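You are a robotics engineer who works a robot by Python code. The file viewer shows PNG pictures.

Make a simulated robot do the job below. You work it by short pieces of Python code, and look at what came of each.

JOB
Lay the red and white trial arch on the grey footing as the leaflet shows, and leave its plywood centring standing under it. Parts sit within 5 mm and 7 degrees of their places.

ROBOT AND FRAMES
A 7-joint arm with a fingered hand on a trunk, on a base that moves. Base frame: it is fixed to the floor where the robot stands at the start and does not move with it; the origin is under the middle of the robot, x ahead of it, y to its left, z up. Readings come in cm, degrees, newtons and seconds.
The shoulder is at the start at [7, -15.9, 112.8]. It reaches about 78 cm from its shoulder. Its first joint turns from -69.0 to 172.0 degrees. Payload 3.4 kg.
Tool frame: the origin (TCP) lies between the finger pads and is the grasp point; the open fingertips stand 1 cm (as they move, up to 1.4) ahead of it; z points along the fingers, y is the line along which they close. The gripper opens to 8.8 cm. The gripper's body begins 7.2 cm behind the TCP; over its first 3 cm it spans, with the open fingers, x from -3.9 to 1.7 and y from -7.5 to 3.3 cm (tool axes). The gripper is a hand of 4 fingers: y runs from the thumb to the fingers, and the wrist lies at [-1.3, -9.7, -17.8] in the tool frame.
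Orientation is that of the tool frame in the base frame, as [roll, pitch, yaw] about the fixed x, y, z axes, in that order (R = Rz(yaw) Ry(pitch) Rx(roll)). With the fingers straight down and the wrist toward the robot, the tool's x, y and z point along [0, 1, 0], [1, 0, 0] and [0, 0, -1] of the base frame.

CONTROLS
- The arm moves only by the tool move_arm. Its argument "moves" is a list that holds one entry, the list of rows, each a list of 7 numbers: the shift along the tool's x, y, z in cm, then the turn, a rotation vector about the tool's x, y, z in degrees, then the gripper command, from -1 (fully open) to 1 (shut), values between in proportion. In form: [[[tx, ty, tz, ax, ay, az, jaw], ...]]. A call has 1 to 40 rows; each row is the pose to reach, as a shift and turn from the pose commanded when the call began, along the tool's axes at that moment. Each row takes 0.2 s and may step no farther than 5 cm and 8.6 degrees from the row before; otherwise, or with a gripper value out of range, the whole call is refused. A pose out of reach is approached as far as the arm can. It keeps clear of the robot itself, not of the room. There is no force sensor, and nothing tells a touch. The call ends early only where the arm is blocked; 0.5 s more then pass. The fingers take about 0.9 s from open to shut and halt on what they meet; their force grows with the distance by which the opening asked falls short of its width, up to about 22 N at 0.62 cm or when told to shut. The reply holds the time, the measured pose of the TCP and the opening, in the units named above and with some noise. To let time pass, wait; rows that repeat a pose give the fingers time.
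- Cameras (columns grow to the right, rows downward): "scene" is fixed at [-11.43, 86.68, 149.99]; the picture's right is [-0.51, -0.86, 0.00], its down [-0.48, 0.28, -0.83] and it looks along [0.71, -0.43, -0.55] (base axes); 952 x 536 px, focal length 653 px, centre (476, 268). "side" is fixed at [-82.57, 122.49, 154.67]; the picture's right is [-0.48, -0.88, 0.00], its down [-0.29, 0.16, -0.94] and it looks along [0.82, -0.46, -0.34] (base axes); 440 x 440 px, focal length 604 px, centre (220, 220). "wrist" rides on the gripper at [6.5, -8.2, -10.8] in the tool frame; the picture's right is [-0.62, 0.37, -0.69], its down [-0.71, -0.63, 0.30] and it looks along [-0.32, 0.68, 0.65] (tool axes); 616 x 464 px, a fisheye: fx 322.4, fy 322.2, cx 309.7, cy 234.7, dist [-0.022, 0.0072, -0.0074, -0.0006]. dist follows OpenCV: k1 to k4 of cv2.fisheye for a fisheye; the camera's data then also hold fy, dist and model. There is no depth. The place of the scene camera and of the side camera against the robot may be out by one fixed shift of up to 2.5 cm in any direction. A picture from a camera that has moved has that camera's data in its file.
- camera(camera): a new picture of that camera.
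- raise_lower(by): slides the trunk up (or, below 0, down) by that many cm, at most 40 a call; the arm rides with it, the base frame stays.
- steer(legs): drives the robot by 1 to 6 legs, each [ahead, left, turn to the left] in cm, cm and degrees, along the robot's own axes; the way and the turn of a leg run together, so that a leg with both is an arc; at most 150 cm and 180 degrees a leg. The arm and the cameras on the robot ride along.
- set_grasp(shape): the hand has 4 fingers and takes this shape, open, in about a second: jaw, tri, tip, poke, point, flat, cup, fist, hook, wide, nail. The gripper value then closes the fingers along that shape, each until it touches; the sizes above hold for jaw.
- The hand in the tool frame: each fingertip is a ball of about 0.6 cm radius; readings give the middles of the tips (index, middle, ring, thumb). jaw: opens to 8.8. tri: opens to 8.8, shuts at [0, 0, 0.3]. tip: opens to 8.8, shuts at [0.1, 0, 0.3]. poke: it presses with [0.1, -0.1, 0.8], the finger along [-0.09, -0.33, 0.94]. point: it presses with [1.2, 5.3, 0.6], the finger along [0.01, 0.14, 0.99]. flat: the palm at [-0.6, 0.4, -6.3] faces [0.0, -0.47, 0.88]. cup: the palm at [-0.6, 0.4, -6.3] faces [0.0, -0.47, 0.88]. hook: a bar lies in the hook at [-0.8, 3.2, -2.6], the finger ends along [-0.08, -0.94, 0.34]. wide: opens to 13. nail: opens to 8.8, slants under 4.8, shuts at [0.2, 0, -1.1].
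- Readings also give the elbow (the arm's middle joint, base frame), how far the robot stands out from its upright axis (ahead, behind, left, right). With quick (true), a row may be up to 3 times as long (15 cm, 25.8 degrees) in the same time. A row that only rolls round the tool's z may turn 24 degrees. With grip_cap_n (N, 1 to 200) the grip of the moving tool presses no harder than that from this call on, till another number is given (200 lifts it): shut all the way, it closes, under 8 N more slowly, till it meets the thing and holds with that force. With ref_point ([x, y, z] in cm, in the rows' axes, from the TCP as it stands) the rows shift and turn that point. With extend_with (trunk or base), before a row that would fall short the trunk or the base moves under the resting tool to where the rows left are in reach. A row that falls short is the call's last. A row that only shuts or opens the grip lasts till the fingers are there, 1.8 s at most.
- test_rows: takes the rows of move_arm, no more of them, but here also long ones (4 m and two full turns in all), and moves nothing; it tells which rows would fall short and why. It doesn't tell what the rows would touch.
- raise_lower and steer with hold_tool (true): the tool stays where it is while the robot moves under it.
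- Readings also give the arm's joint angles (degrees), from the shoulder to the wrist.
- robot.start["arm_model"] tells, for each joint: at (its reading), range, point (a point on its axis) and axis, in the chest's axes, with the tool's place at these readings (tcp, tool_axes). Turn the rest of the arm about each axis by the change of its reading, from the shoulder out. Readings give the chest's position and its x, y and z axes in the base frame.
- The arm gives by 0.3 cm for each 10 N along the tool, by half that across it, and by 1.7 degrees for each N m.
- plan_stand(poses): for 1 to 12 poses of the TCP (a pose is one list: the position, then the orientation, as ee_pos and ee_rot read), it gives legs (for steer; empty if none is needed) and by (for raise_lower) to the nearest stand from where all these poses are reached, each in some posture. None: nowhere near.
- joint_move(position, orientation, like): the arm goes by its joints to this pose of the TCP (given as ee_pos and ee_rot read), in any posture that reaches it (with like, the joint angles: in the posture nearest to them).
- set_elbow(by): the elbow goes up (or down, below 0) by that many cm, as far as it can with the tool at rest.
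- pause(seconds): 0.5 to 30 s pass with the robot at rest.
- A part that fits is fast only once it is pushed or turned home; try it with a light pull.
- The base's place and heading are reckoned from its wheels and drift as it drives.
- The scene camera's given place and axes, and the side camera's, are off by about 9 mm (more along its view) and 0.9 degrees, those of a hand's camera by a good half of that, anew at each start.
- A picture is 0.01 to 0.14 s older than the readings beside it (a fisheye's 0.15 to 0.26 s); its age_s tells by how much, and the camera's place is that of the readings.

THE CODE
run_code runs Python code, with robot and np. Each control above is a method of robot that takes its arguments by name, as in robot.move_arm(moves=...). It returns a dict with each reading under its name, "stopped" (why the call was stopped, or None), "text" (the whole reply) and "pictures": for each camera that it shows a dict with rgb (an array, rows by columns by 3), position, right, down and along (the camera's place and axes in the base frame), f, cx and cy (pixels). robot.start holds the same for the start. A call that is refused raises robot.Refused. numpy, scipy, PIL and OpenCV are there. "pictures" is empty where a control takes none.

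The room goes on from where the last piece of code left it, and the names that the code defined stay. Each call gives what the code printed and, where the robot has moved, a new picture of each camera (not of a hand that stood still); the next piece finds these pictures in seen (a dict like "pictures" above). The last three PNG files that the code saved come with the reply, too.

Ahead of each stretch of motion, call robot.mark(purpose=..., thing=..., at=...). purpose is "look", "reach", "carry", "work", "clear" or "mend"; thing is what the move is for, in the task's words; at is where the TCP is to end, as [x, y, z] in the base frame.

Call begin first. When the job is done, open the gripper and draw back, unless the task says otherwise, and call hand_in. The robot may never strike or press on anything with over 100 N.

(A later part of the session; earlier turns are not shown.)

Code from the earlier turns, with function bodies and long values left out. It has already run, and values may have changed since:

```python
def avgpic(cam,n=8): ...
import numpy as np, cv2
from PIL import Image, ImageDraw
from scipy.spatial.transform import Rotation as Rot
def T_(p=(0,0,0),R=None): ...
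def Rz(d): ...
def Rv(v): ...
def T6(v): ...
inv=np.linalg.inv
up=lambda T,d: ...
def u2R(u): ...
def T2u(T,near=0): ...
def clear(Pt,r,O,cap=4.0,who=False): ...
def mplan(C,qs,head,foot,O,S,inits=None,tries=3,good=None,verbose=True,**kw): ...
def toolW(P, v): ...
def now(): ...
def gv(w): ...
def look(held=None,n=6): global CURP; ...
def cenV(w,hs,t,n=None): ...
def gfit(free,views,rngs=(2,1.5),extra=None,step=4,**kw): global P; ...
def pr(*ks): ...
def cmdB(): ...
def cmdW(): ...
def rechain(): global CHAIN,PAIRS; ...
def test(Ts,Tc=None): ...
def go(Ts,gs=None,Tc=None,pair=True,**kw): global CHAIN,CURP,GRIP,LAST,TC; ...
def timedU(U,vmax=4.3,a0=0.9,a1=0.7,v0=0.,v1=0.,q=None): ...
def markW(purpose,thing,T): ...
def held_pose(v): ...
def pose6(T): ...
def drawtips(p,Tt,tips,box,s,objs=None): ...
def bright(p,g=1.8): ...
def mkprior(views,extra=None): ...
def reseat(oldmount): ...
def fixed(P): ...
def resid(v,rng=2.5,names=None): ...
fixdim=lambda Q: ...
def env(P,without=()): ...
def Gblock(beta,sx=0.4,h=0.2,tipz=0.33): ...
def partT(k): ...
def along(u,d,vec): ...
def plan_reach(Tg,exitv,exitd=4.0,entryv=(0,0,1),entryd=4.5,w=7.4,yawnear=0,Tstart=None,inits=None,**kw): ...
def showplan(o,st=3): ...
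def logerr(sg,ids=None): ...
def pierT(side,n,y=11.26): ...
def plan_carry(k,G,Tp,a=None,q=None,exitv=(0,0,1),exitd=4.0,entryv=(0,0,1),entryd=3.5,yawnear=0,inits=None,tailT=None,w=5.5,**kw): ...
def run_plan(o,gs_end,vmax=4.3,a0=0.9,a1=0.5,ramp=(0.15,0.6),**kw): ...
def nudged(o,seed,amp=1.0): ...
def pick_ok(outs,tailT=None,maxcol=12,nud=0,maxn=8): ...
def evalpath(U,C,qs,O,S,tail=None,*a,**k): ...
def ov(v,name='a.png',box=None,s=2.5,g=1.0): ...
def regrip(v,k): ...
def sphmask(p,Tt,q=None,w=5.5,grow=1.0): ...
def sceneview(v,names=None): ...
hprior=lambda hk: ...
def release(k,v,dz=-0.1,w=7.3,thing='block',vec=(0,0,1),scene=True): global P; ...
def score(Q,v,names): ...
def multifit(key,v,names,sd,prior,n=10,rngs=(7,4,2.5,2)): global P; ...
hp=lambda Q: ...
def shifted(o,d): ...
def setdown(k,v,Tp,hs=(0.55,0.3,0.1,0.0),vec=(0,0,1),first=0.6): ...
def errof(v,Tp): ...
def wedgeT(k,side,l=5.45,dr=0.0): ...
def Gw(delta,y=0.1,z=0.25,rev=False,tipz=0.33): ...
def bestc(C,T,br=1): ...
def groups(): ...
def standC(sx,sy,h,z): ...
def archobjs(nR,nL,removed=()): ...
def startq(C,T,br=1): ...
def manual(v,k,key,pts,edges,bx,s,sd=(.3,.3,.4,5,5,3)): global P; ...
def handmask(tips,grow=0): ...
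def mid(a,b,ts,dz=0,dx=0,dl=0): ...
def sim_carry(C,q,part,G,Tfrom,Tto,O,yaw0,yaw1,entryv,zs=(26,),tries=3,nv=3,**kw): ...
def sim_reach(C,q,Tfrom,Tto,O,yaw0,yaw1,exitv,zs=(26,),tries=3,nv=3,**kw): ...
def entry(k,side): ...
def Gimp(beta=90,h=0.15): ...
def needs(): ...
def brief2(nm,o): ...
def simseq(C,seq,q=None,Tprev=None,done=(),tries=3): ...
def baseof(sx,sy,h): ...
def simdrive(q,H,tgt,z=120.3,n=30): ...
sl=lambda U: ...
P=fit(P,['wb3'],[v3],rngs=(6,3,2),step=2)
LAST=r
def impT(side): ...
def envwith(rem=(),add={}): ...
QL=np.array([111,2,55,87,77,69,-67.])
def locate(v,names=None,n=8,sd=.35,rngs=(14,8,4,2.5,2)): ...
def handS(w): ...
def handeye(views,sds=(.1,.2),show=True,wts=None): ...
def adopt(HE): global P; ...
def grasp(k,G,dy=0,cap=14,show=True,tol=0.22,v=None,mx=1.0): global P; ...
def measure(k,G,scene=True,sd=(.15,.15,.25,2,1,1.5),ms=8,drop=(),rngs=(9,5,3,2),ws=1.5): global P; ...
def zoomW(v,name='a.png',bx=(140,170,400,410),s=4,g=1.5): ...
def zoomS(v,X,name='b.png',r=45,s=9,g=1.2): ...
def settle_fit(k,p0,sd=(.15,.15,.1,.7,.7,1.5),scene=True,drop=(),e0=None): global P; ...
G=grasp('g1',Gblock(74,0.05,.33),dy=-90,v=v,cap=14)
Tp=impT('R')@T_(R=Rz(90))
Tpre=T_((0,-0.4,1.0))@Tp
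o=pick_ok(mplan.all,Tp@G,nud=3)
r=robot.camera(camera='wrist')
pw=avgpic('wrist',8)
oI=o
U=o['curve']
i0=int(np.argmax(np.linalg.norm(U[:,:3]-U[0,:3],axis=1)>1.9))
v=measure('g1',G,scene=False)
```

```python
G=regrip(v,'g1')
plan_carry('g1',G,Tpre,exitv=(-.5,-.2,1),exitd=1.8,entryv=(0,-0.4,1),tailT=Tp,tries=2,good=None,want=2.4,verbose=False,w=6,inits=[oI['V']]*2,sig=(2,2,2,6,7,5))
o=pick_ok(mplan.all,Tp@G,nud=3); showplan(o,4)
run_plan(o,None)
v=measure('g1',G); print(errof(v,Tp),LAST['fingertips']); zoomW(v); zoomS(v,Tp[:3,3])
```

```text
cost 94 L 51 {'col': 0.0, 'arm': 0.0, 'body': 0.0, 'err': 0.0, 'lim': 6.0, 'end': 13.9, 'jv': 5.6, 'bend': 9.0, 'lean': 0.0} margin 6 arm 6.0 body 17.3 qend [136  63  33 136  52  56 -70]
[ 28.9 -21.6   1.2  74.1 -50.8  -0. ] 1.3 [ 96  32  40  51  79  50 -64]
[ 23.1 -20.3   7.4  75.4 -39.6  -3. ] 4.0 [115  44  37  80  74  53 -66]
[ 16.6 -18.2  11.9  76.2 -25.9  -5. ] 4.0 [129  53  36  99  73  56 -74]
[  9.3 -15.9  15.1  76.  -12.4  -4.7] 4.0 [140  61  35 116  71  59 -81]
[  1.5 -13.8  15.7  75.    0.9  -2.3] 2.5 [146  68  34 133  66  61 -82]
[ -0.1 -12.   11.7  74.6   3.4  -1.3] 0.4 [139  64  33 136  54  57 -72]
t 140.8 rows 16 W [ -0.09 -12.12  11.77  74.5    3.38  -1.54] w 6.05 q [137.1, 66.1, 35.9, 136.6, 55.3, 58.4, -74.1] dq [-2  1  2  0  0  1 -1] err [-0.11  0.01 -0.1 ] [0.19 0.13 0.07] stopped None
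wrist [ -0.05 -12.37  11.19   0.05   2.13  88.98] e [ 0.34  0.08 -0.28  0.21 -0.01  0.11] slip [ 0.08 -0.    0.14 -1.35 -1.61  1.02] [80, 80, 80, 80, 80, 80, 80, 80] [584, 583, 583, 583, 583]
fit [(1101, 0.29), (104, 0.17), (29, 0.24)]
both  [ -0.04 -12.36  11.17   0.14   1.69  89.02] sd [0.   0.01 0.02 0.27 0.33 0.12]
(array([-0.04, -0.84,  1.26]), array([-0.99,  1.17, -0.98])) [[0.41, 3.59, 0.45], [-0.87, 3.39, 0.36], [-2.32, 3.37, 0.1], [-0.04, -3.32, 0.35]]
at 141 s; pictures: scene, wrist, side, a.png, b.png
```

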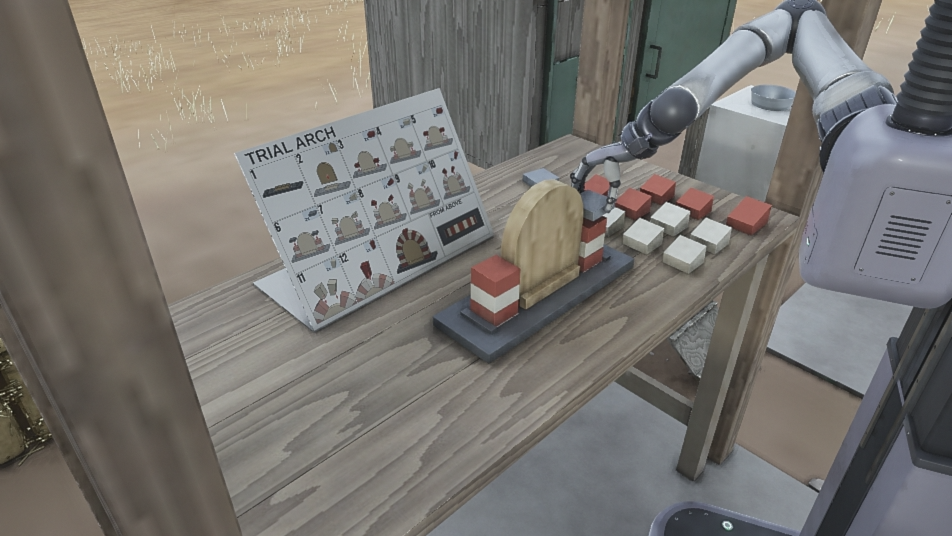

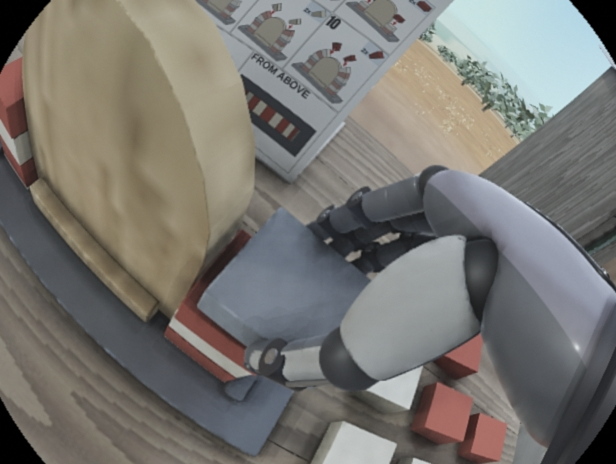

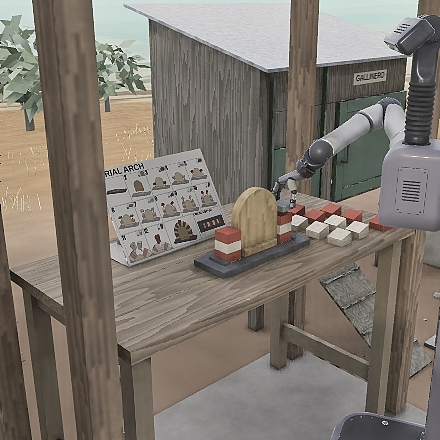

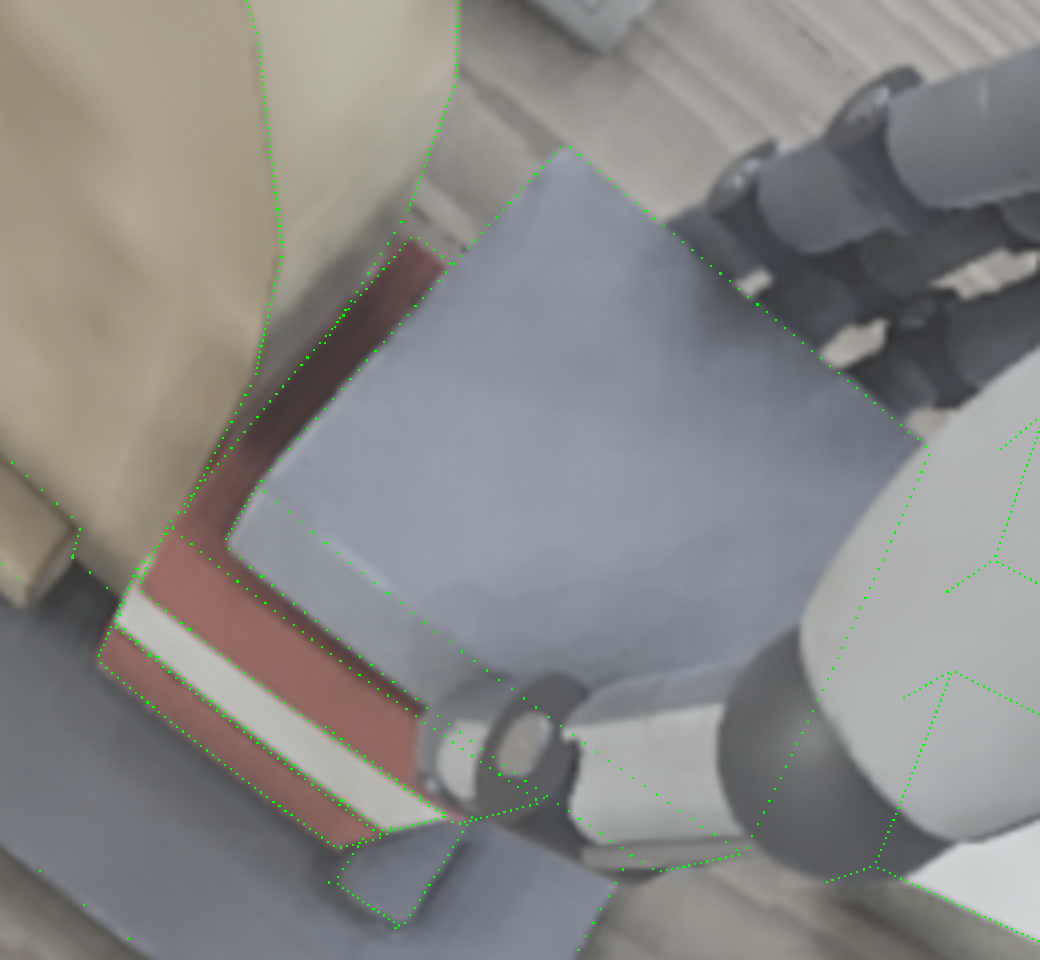

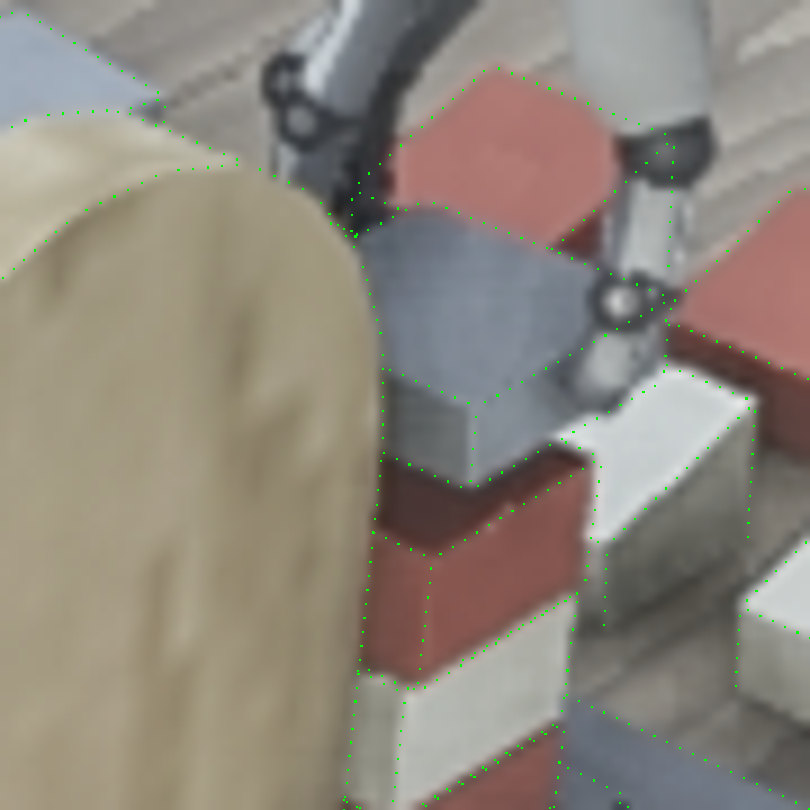

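```python
Tp=T_((0,-0.04,0))@impT('R')@T_(R=Rz(90))
G=setdown('g1',v,up(Tp,0.03),hs=(0.6,0.3,0.1,0.0),vec=(0,-0.3,1),first=0.5)
v=measure('g1',G,sd=(.08,.08,.1,1.2,.8,1),ms=3,rngs=(4,2.5,2)); print(errof(v,Tp),LAST['fingertips']); zoomW(v); zoomS(v,Tp[:3,3])
```

```text
t 141.9 rows 5 W [ -0.08 -11.39  10.59  73.61   4.24  -0.11] w 6.05 q [133.9, 64.3, 35.9, 136.7, 49.7, 56.8, -69.9] dq [ 0 -1  0  0  0  0  1] err [0.08 0.07 0.35] [-0.04 -0.19  0.16] stopped None
wrist [ -0.05 -11.5    9.88   0.42   0.28  89.43] e [ 0.14  0.07 -0.19  0.22  0.03  0.07] slip [ 0.02 -0.03 -0.05 -0.65  0.17  0.44] [70, 69, 69] [550, 550, 549, 549, 549]
fit [(987, 0.25), (101, 0.12), (26, 0.43)]
both  [ -0.08 -11.51   9.96   1.05   1.02  89.45] sd [0.01 0.02 0.02 0.29 0.31 0.11]
(array([-0.08,  0.05,  0.04]), array([ 0.02,  1.31, -0.54])) [[0.41, 3.59, 0.45], [-0.87, 3.39, 0.36], [-2.32, 3.37, 0.1], [-0.04, -3.32, 0.35]]
at 142 s; pictures: scene, wrist, side, a.png, b.png
```

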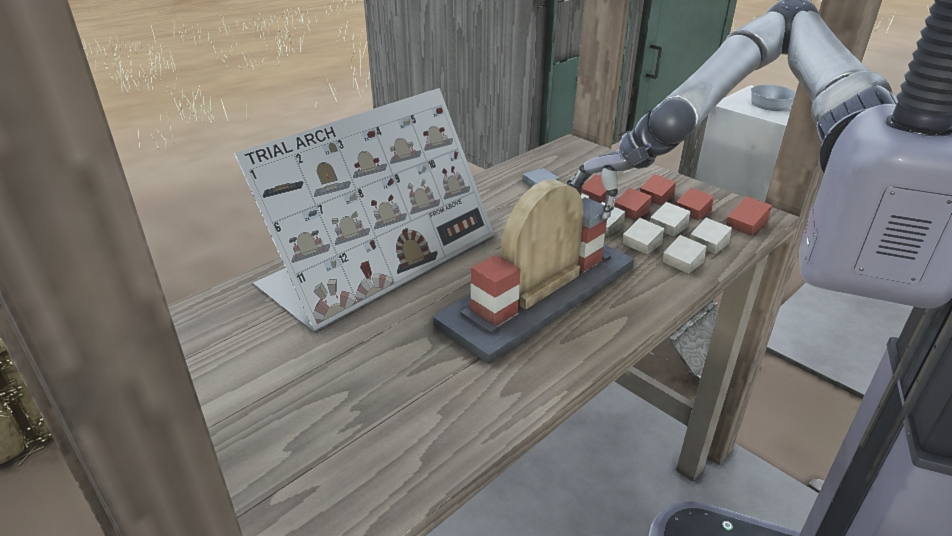

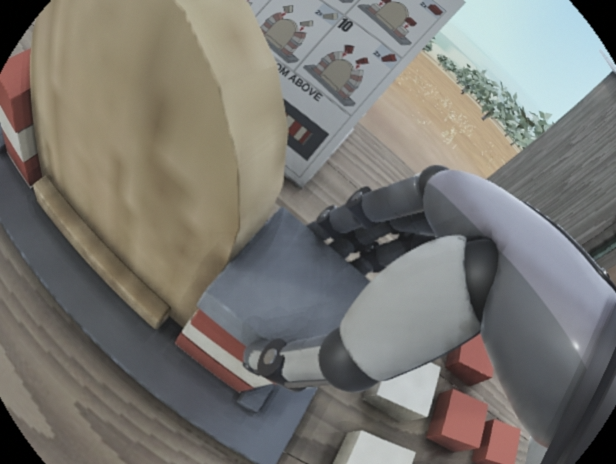

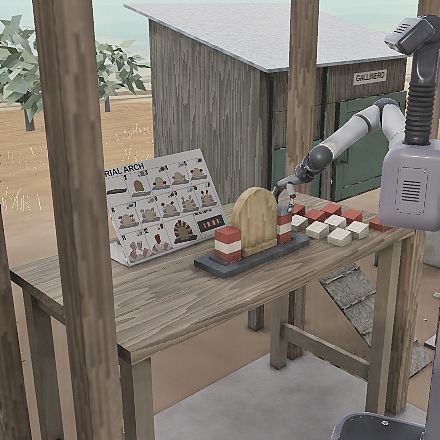

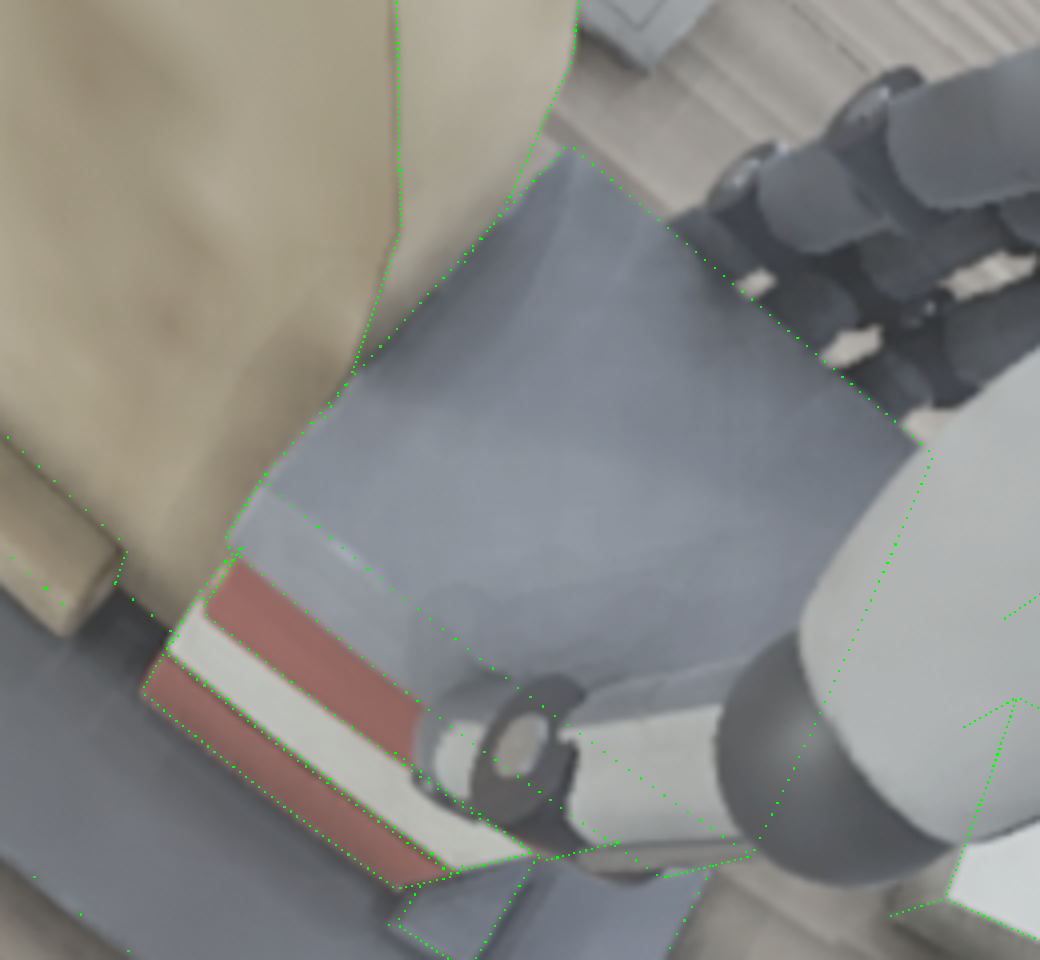

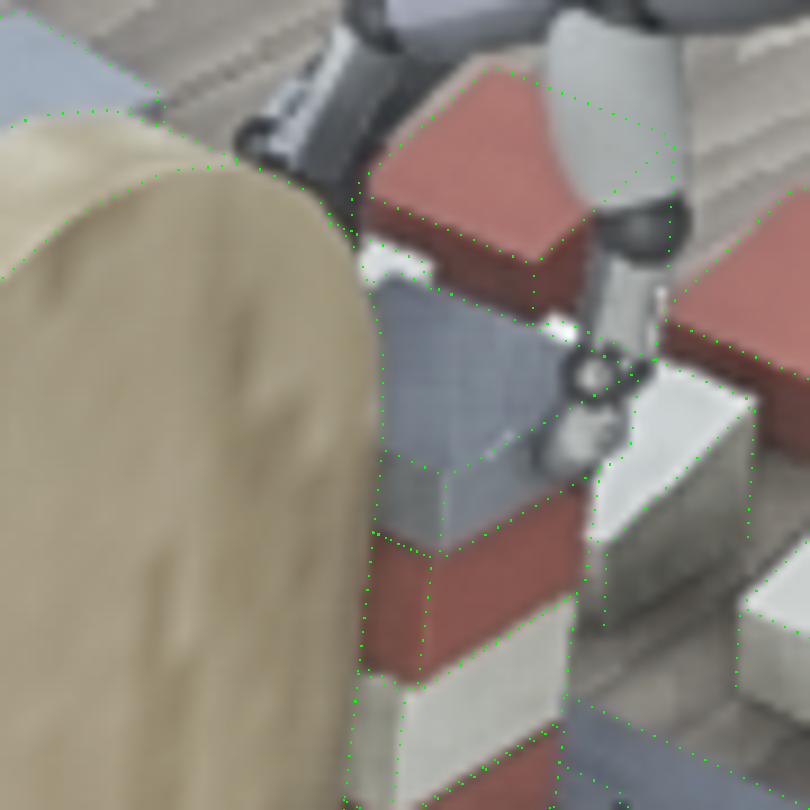

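```python
e0=P[v['ek']]; vIR=v; p0=release('g1',v,dz=0,w=8.1,thing='grey impost'); v=settle_fit('g1',p0,e0=e0,sd=(.15,.15,.1,1,1,1.5)); zoomW(v); zoomS(v,Tp[:3,3])
print(pose6(T6(P['g1@'])@T_(R=Rz(-90))))
```

```text
t 143.1 rows 1 W [ -0.14 -11.44  10.51  73.69   4.32  -0.14] w 8.09 q [133.7, 64.4, 35.8, 136.7, 49.4, 56.7, -69.8] dq [0 0 0 0 0 0 0] err [-0.02  0.02  0.28] [ 0.24 -0.19  0.03] stopped None
fit [(976, 0.3), (110, 0.3), (34, 0.23)]
placed g1 [ -0.17 -11.5   10.     0.22  -2.39  89.64] moved [ 1.63 -2.7   0.17] [-0.08  0.01  0.04] e [ 0.03  0.06 -0.05  0.22  0.04  0.14]
tool [ -0.16 -11.46  10.55  73.54   4.31   0.08]
[ -0.17 -11.5   10.     1.66  -1.38  -0.35]
at 143 s; pictures: scene, wrist, side, a.png, b.png
```

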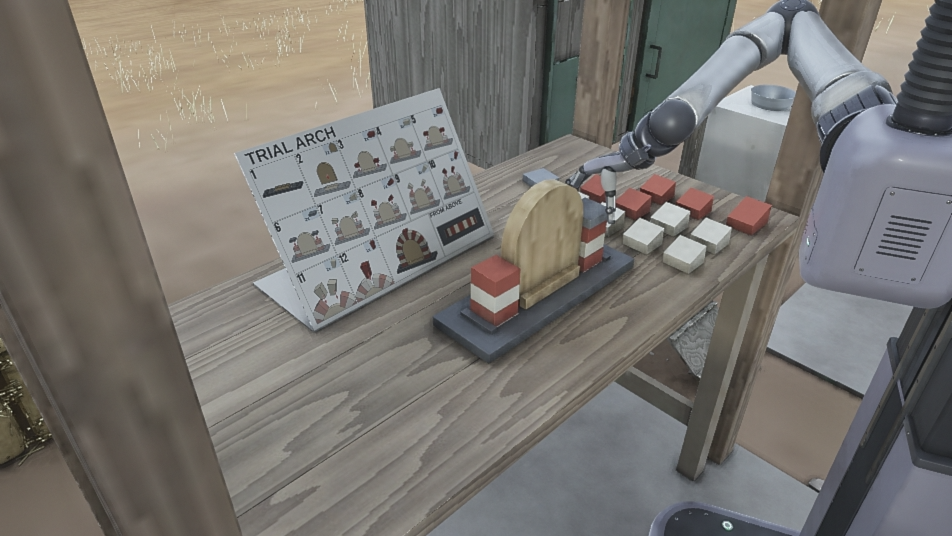

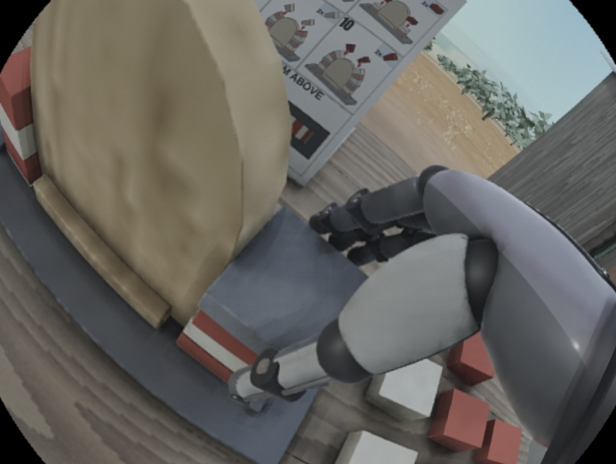

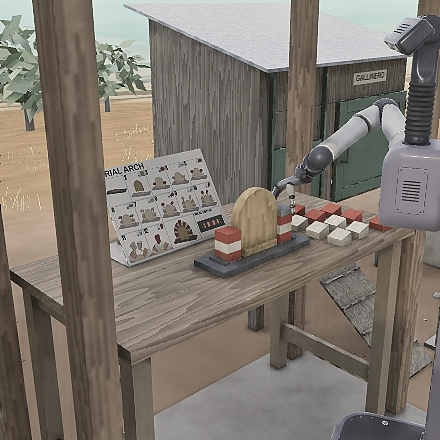

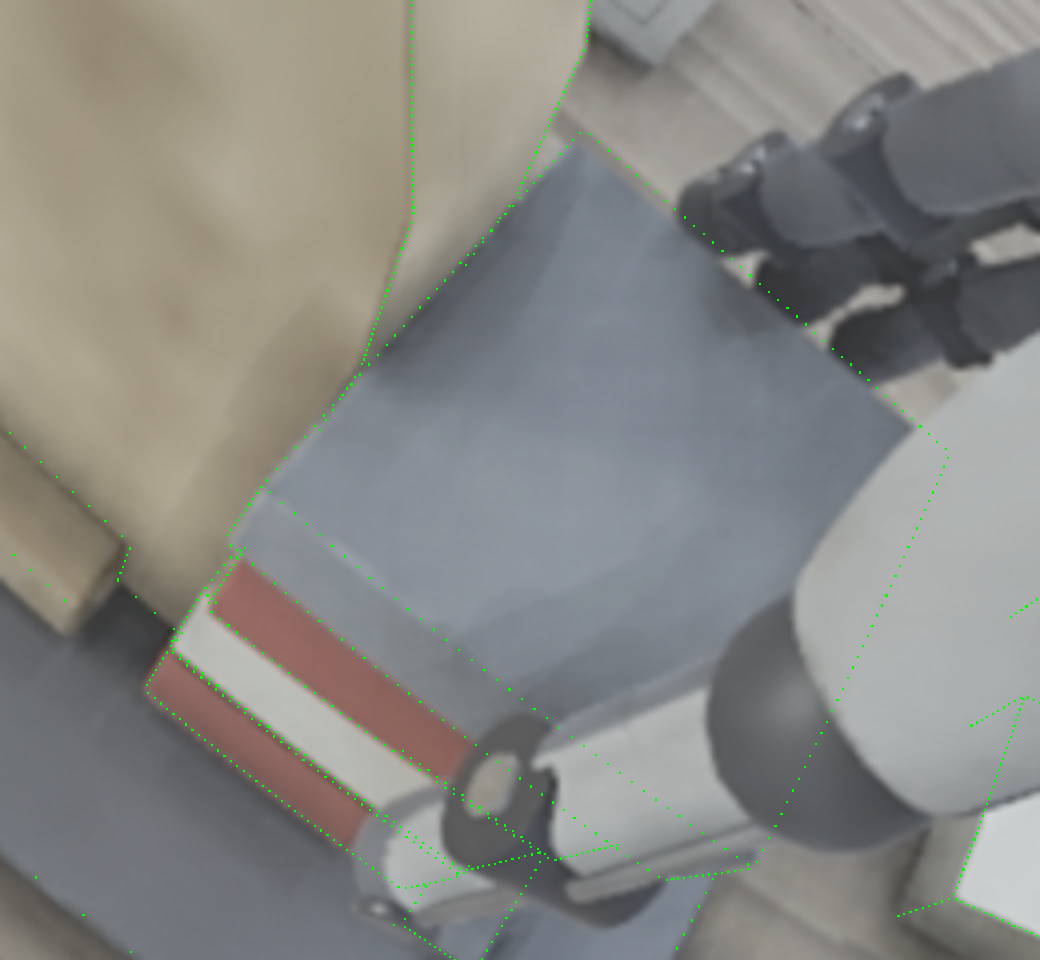

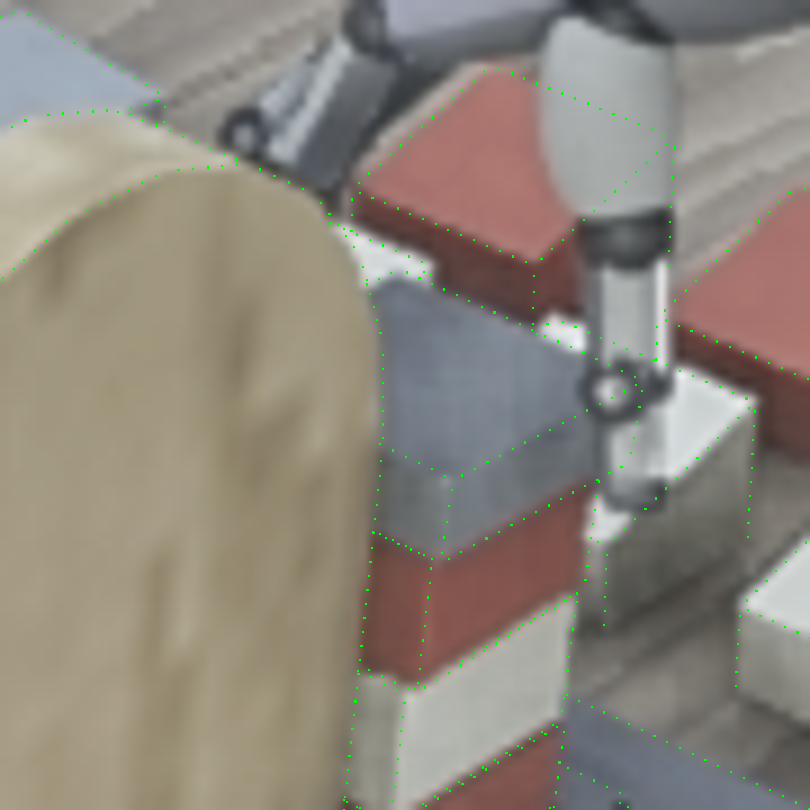

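```python
def refit(v,k,T0,sd,rngs=(3,2,1.5),scene=True):
    global P
    key=k+'@'; p0=pose6(T0); P[key]=p0.copy(); sd=np.array(sd,float)
    ex=lambda Q:(lambda D:np.r_[D[:3,3],Rot.from_matrix(D[:3,:3]).as_rotvec(degrees=True)])(inv(T0)@T6(Q[key]))*0.5/sd
    gfit([key],[v['vo'],v['vh']]+([v['vs']] if scene and v.get('vs') else []),rngs=rngs,step=2,extra=ex); return pose6(inv(T0)@T6(P[key]))
print(refit(v,'g1',T_((-0.08,-11.52,9.915),Rz(89.5)),(.15,.15,.02,.05,.05,1)),P['g1@']); zoomW(v,'b.png')
GI2=Gblock(90,0.1,.08); Tg=partT('g2')@GI2
plan_reach(up(Tg,0.3),(0,-.3,1),exitd=3.2,entryv=(0,0,1),entryd=3.0,w=8.3,yawnear=-11,tries=4,good=None,want=2.6,skip=(2,2.0),verbose=False,qgoal=np.array([93,50,47,50,89,31,-129.]))
for o in mplan.all: brief2('g2',o)
o=pick_ok(mplan.all,Tg,nud=3); showplan(o,2)
def pathclear(o,w,skipn=('table',)):
    Sx=handS(w); O=env(P,list(skipn)); dd,ww=clear(o['U'][:,None,:3]+np.einsum('nij,sj->nsi',u2R(o['U']),Sx[:,:3]),Sx[:,3],O,who=True); j=dd.argmin(1); i=np.arange(len(j))
    return [(round(float(dd[a,b]),1),O[ww[a,b]][0] if ww[a,b]>=0 else '',int(b)) for a,b in zip(i,j)]
print(pathclear(o,8.2,('table','g2'))[-8:])
```

```text
fit [(932, 0.27), (116, 0.21), (34, 0.34)]
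[ 0.01  0.06 -0.02  0.01 -0.    0.06] [ -0.14 -11.51   9.9    0.01   0.01  89.56]
g2        cost-L   20 L  46 col 0.0 arm 6.0 body 17.3 margin 6 maxdq 5 [  97   47   39   50   93   30 -128] yaw -11
g2        cost-L   22 L  47 col 0.0 arm 6.0 body 17.3 margin 6 maxdq 5 [  97   47   38   50   93   30 -128] yaw -11
g2        cost-L   23 L  46 col 0.0 arm 6.0 body 17.3 margin 6 maxdq 6 [  97   47   38   50   93   30 -128] yaw -11
g2        cost-L   29 L  47 col 0.0 arm 6.0 body 17.3 margin 7 maxdq 7 [  97   47   38   50   93   30 -128] yaw -11
cost 66 L 46 {'col': 0.0, 'arm': 0.0, 'body': 0.0, 'err': 0.0, 'lim': 4.1, 'end': 1.2, 'jv': 6.1, 'bend': 3.8, 'lean': 0.0, 'goal': 1.1} margin 7 arm 6.0 body 17.3 qend [  97   47   39   50   93   30 -128]
[ -0.1 -11.2  10.5  73.7   4.4  -0.2] 1.0 [133  64  35 136  49  56 -70]
[  0.6 -12.4  13.5  74.1   4.1  -0.4] 1.6 [140  68  35 135  58  58 -78]
[  3.6 -13.5  14.2  75.8   2.9  -1.5] 2.3 [141  67  35 129  64  57 -85]
[  6.7 -14.8  14.5  77.6   1.6  -2.5] 2.6 [140  65  35 122  68  55 -91]
[  9.6 -16.3  14.2  79.3   0.1  -3. ] 3.3 [139  63  35 115  71  54 -96]
[ 12.3 -18.1  13.4  80.8  -1.6  -3.1] 4.0 [ 137   62   34  109   73   52 -100]
[ 14.8 -20.   12.4  82.3  -3.3  -2.8] 4.0 [ 134   61   33  103   73   50 -103]
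[ 17.2 -22.   11.2  83.7  -5.   -2.4] 4.0 [ 131   60   33   97   74   48 -106]
[ 19.6 -24.    9.8  85.1  -6.5  -2. ] 4.0 [ 127   58   33   90   76   45 -108]
[ 21.8 -26.1   8.4  86.4  -7.9  -1.6] 4.0 [ 123   56   33   83   78   42 -112]
[ 24.  -28.2   6.8  87.6  -9.1  -1.1] 4.0 [ 118   55   34   75   81   39 -116]
[ 26.1 -30.4   5.1  88.7 -10.2  -0.6] 3.7 [ 111   52   35   66   85   36 -121]
[ 28.1 -32.4   3.1  89.8 -11.3  -0.1] 2.3 [ 104   50   37   56   91   34 -127]
[ 28.3 -32.7  -0.4  90.  -11.4   0. ] 0.3 [  97   47   39   50   93   30 -128]
[ 28.3 -32.7  -0.4  90.  -11.4   0. ] 0.3 [  97   47   39   50   93   30 -128]
[(4.0, '', 0), (4.0, '', 0), (3.7, 'w1', 12), (3.8, 'w1', 12), (4.0, '', 0), (4.0, '', 0), (4.0, '', 0), (4.0, '', 0)]
at 143 s; pictures: scene, wrist, side, b.png
```

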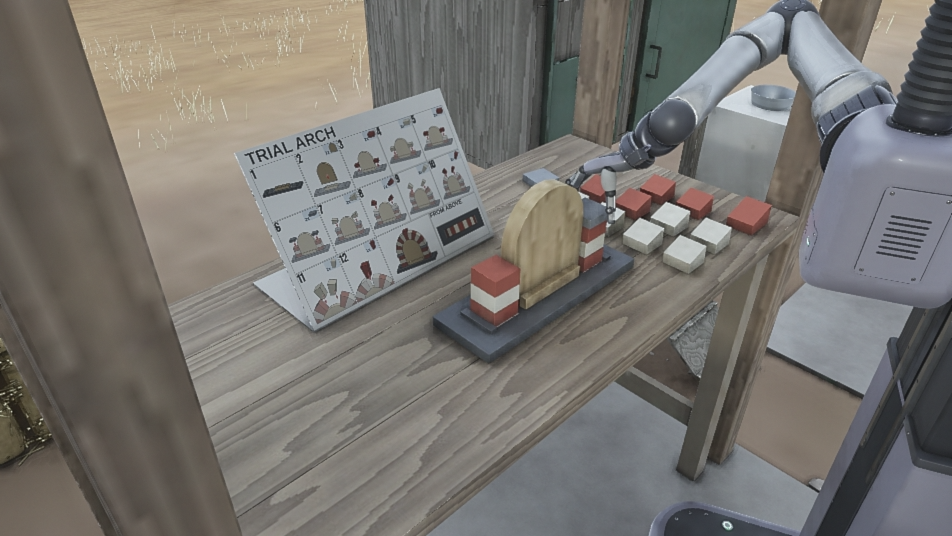

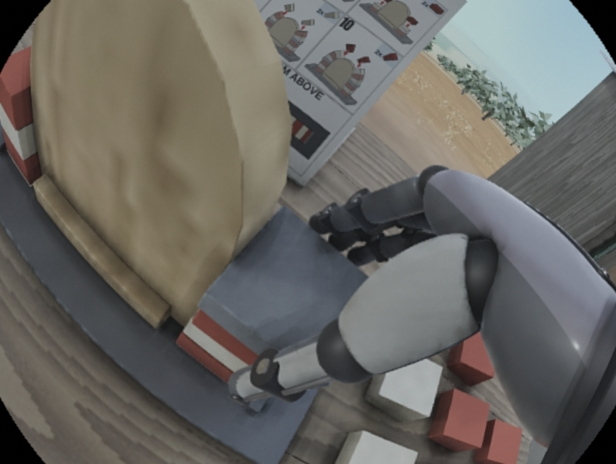

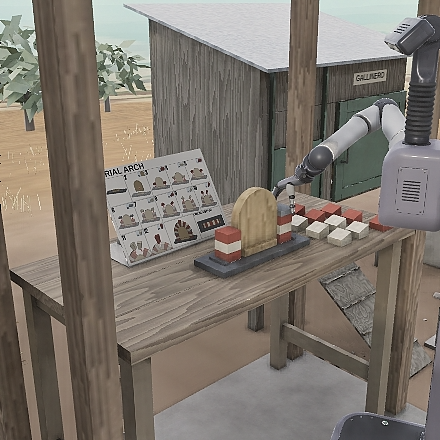

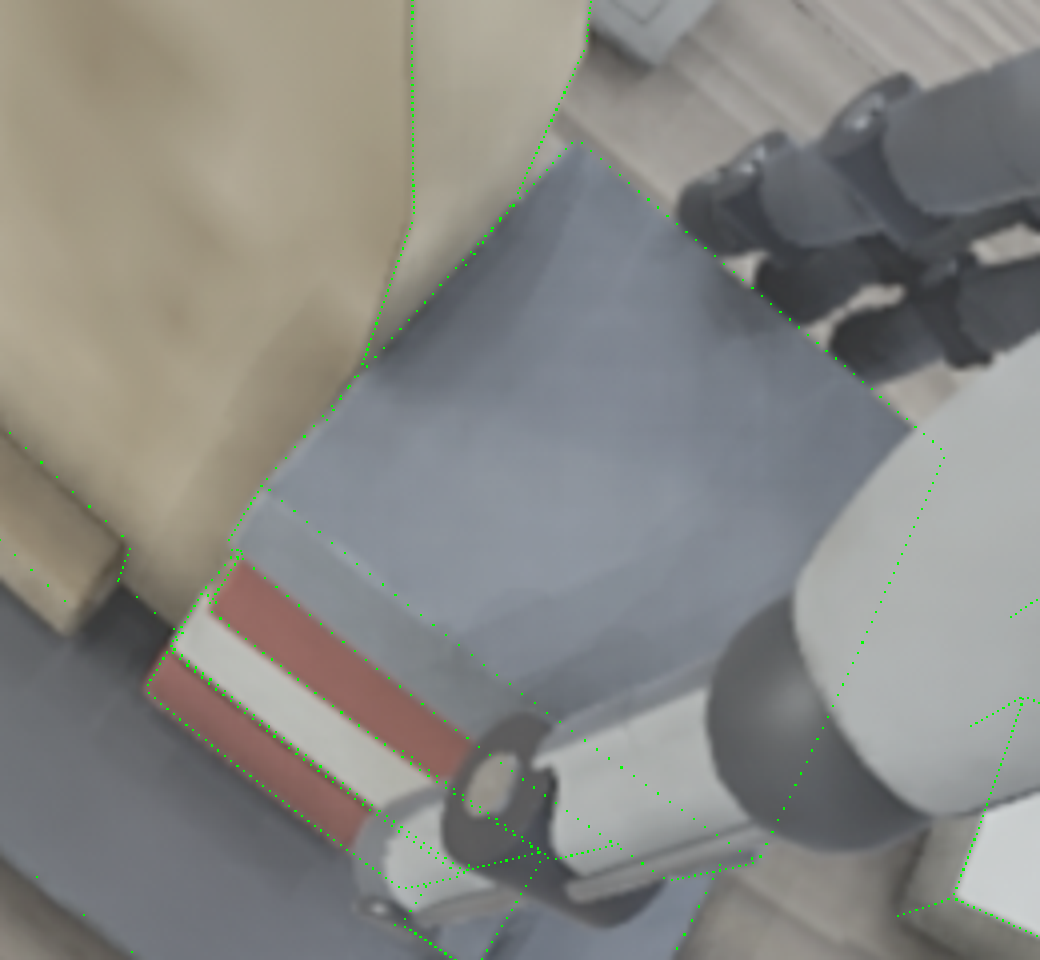

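```python
markW('reach','grey impost',Tg); run_plan(o,None)
v=look(); print(locate(v),P[v['ek']]); ov(v,'c.png',s=2,g=1.3); print(T2u(inv(partT('g2'))@toolW(P,v)),T2u(inv(partT('g2'))@now()))
```

```text
t 147.0 rows 17 W [ 28.41 -32.72  -0.4   89.88 -11.32   0.2 ] w 8.09 q [97.7, 47.8, 38.4, 51.5, 93.0, 30.1, -127.5] dq [0 0 0 0 0 0 1] err [-0.03  0.07  0.03] [-0.2   0.12 -0.12] stopped None
[91, 91, 91, 91, 91, 91, 70, 45] [ 0.25 -0.15 -0.1  -0.09 -0.39  0.1 ]
[ 0.13  0.1   0.9  89.59  0.11 -0.1 ] [ 0.07  0.07  0.68 89.88  0.12  0.2 ]
at 147 s; pictures: scene, wrist, side, c.png
```

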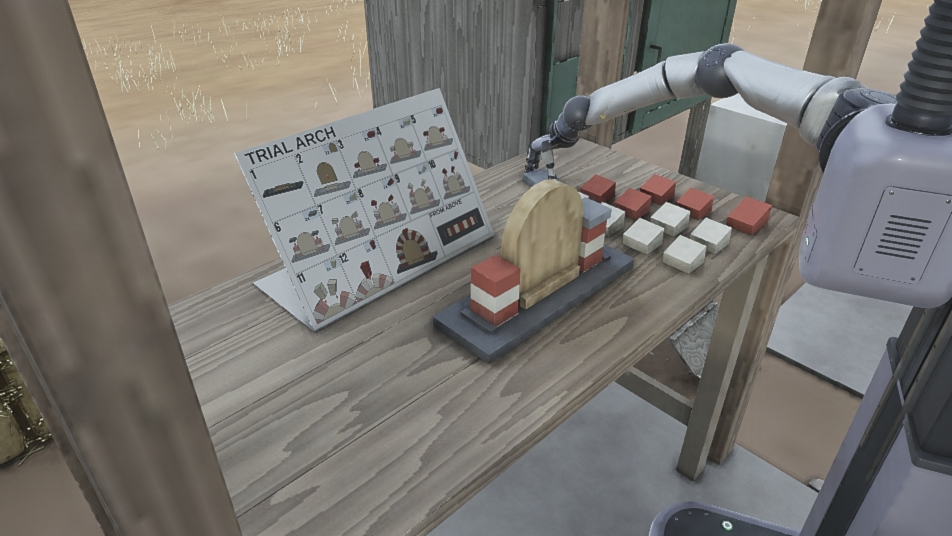

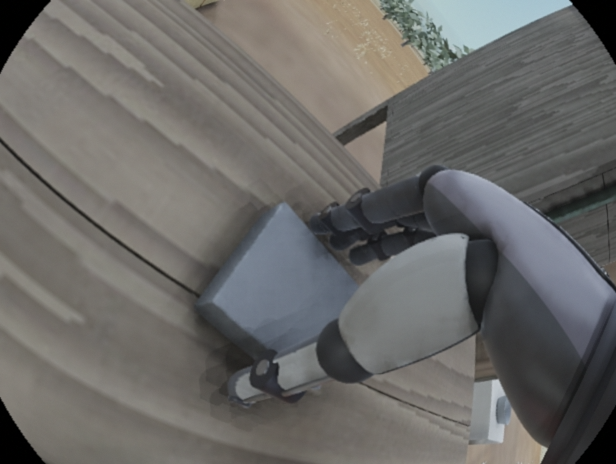

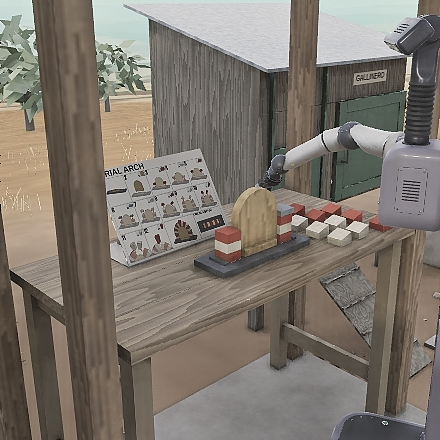

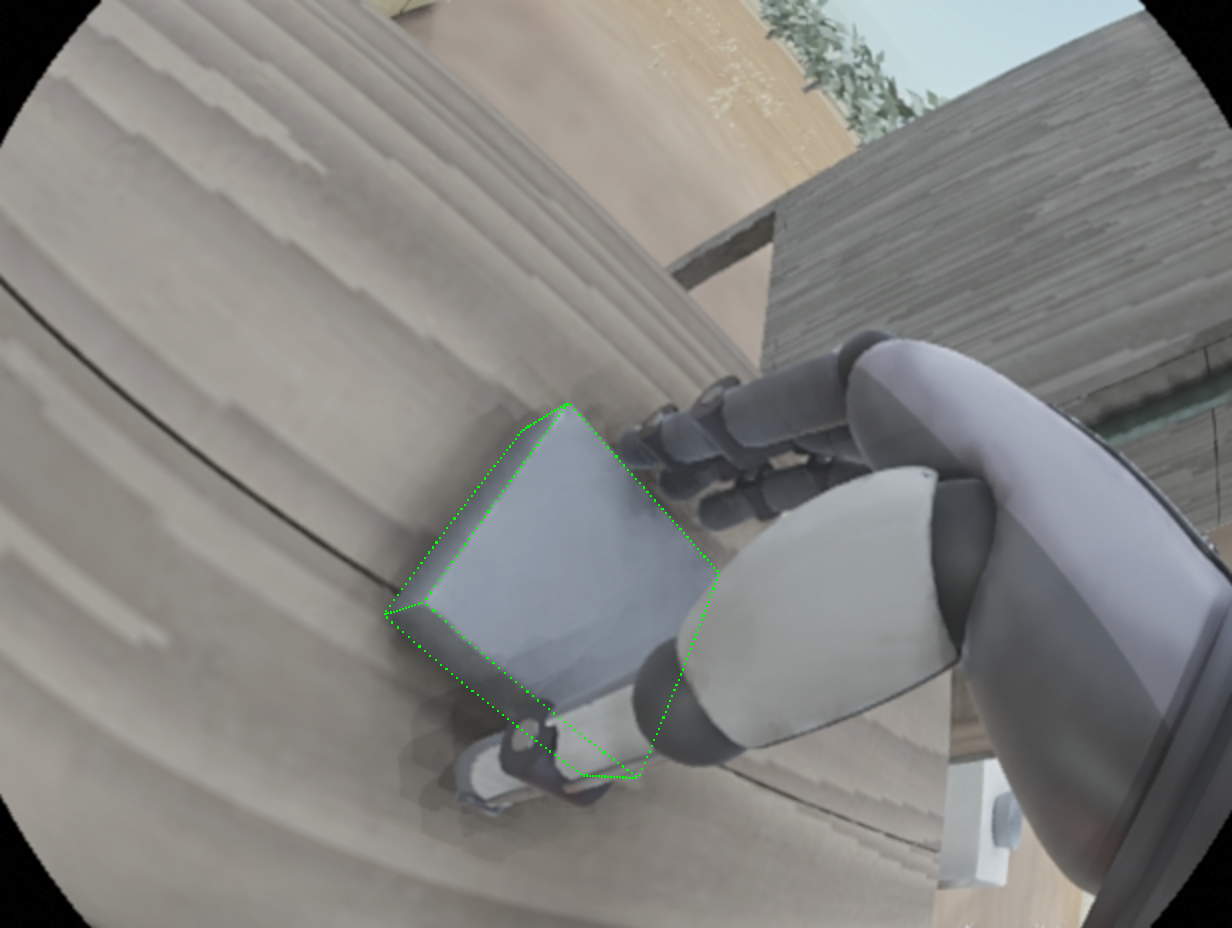

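```python
vG2=v; G=grasp('g2',Gblock(90,0.1,.12),v=v,cap=14)
Tp=T_((0,0.04,0))@impT('L'); Tpre=T_((0,0.5,1.0))@Tp
a=T2u(cmdW()); b=T2u(Tpre@G); ini=[mid(along(a,4,(0,0,1)),along(b,3.5,(0,.4,1)),(.25,.5,.75),dz=z,dx=dx,dl=dl) for z,dx,dl in ((18,0,0),(20,3,12),(24,-3,5))]
plan_carry('g2',G,Tpre,exitd=3.5,entryv=(0,0.4,1),tailT=Tp,tries=4,good=None,want=2.6,verbose=False,w=6,inits=ini,qgoal=QL)
for o in mplan.all: brief2('iL',o)
o=pick_ok(mplan.all,Tp@G,nud=3); showplan(o)
```

```text
tool in part [ 0.13  0.1   0.9  89.59  0.11 -0.1 ] trim [-0.13  0.02 -0.45]
t 149.1 rows 2 W [ 28.3  -32.65  -1.    89.83 -11.28   0.14] w 6.25 q [97.4, 47.8, 38.1, 51.8, 92.5, 29.6, -126.7] dq [ 0  0  0  0 -1  0  1] err [ 0.02 -0.06  0.37] [-0.24 -0.24 -0.04] stopped None
held: tool in part [-0.06  0.04  0.41 89.02  0.94 -0.99] [62, 62, 62, 62, 62, 60, 49, 47] tips [[0.47, 3.9, 0.48], [-0.86, 3.37, 0.3], [-2.34, 3.52, -0.07], [-0.07, -3.34, 0.26]] w 6.25
iL        cost-L   18 L  66 col 0.0 arm 6.0 body 13.4 margin 24 maxdq 5 [118   2  51  88  84  64 -69] yaw 0
iL        cost-L   21 L  69 col 0.0 arm 6.0 body 13.3 margin 23 maxdq 5 [118   1  51  88  84  64 -69] yaw 0
iL        cost-L   20 L  69 col 0.0 arm 6.0 body 12.6 margin 22 maxdq 5 [119   0  49  88  86  62 -69] yaw 0
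iL        cost-L   22 L  69 col 0.0 arm 6.0 body 13.0 margin 23 maxdq 5 [119   1  50  88  85  63 -69] yaw 0
cost 84 L 66 {'col': 0.0, 'arm': 0.0, 'body': 0.0, 'err': 0.0, 'lim': 0.8, 'end': 1.5, 'jv': 6.3, 'bend': 6.7, 'lean': 0.0, 'goal': 1.4} margin 24 arm 6.0 body 13.4 qend [118   2  51  88  84  64 -69]
[ 28.2 -32.7  -0.8  90.  -11.4   0. ] -0.3 [  97   47   38   51   92   29 -127]
[ 27.  -30.3   4.2  89.5 -10.1   0.1] 4.0 [ 109   50   34   63   86   35 -120]
[ 24.4 -25.4   7.2  88.6  -8.    0.4] 4.0 [ 117   50   32   76   79   39 -111]
[ 22.  -19.9   9.3  88.   -6.8   0.9] 4.0 [ 121   46   33   84   75   44 -101]
[ 19.7 -14.2  10.9  87.7  -6.1   1.6] 3.7 [123  40  35  88  74  48 -93]
[17.4 -8.5 12.4 87.5 -5.4  2.1] 3.8 [123  33  39  89  75  52 -88]
[15.1 -2.7 13.7 87.2 -4.4  2.6] 3.9 [122  26  42  88  78  56 -84]
[12.7  3.1 15.  87.  -3.1  2.9] 3.8 [121  17  46  83  81  59 -83]
[ 9.7  8.6 15.9 87.1 -1.8  2.8] 2.6 [119   9  50  78  84  62 -82]
[ 4.9 12.4 15.8 87.8 -0.3  1.3] 1.6 [119   3  53  78  87  66 -79]
[-0.1 12.9 13.3 89.   0.9 -1. ] 1.5 [120   1  54  85  87  67 -73]
[-0.1 12.1 11.3 89.   0.9 -1. ] 0.6 [118   1  52  87  85  65 -70]
at 149 s; pictures: scene, wrist, side, b.png, a.png
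```

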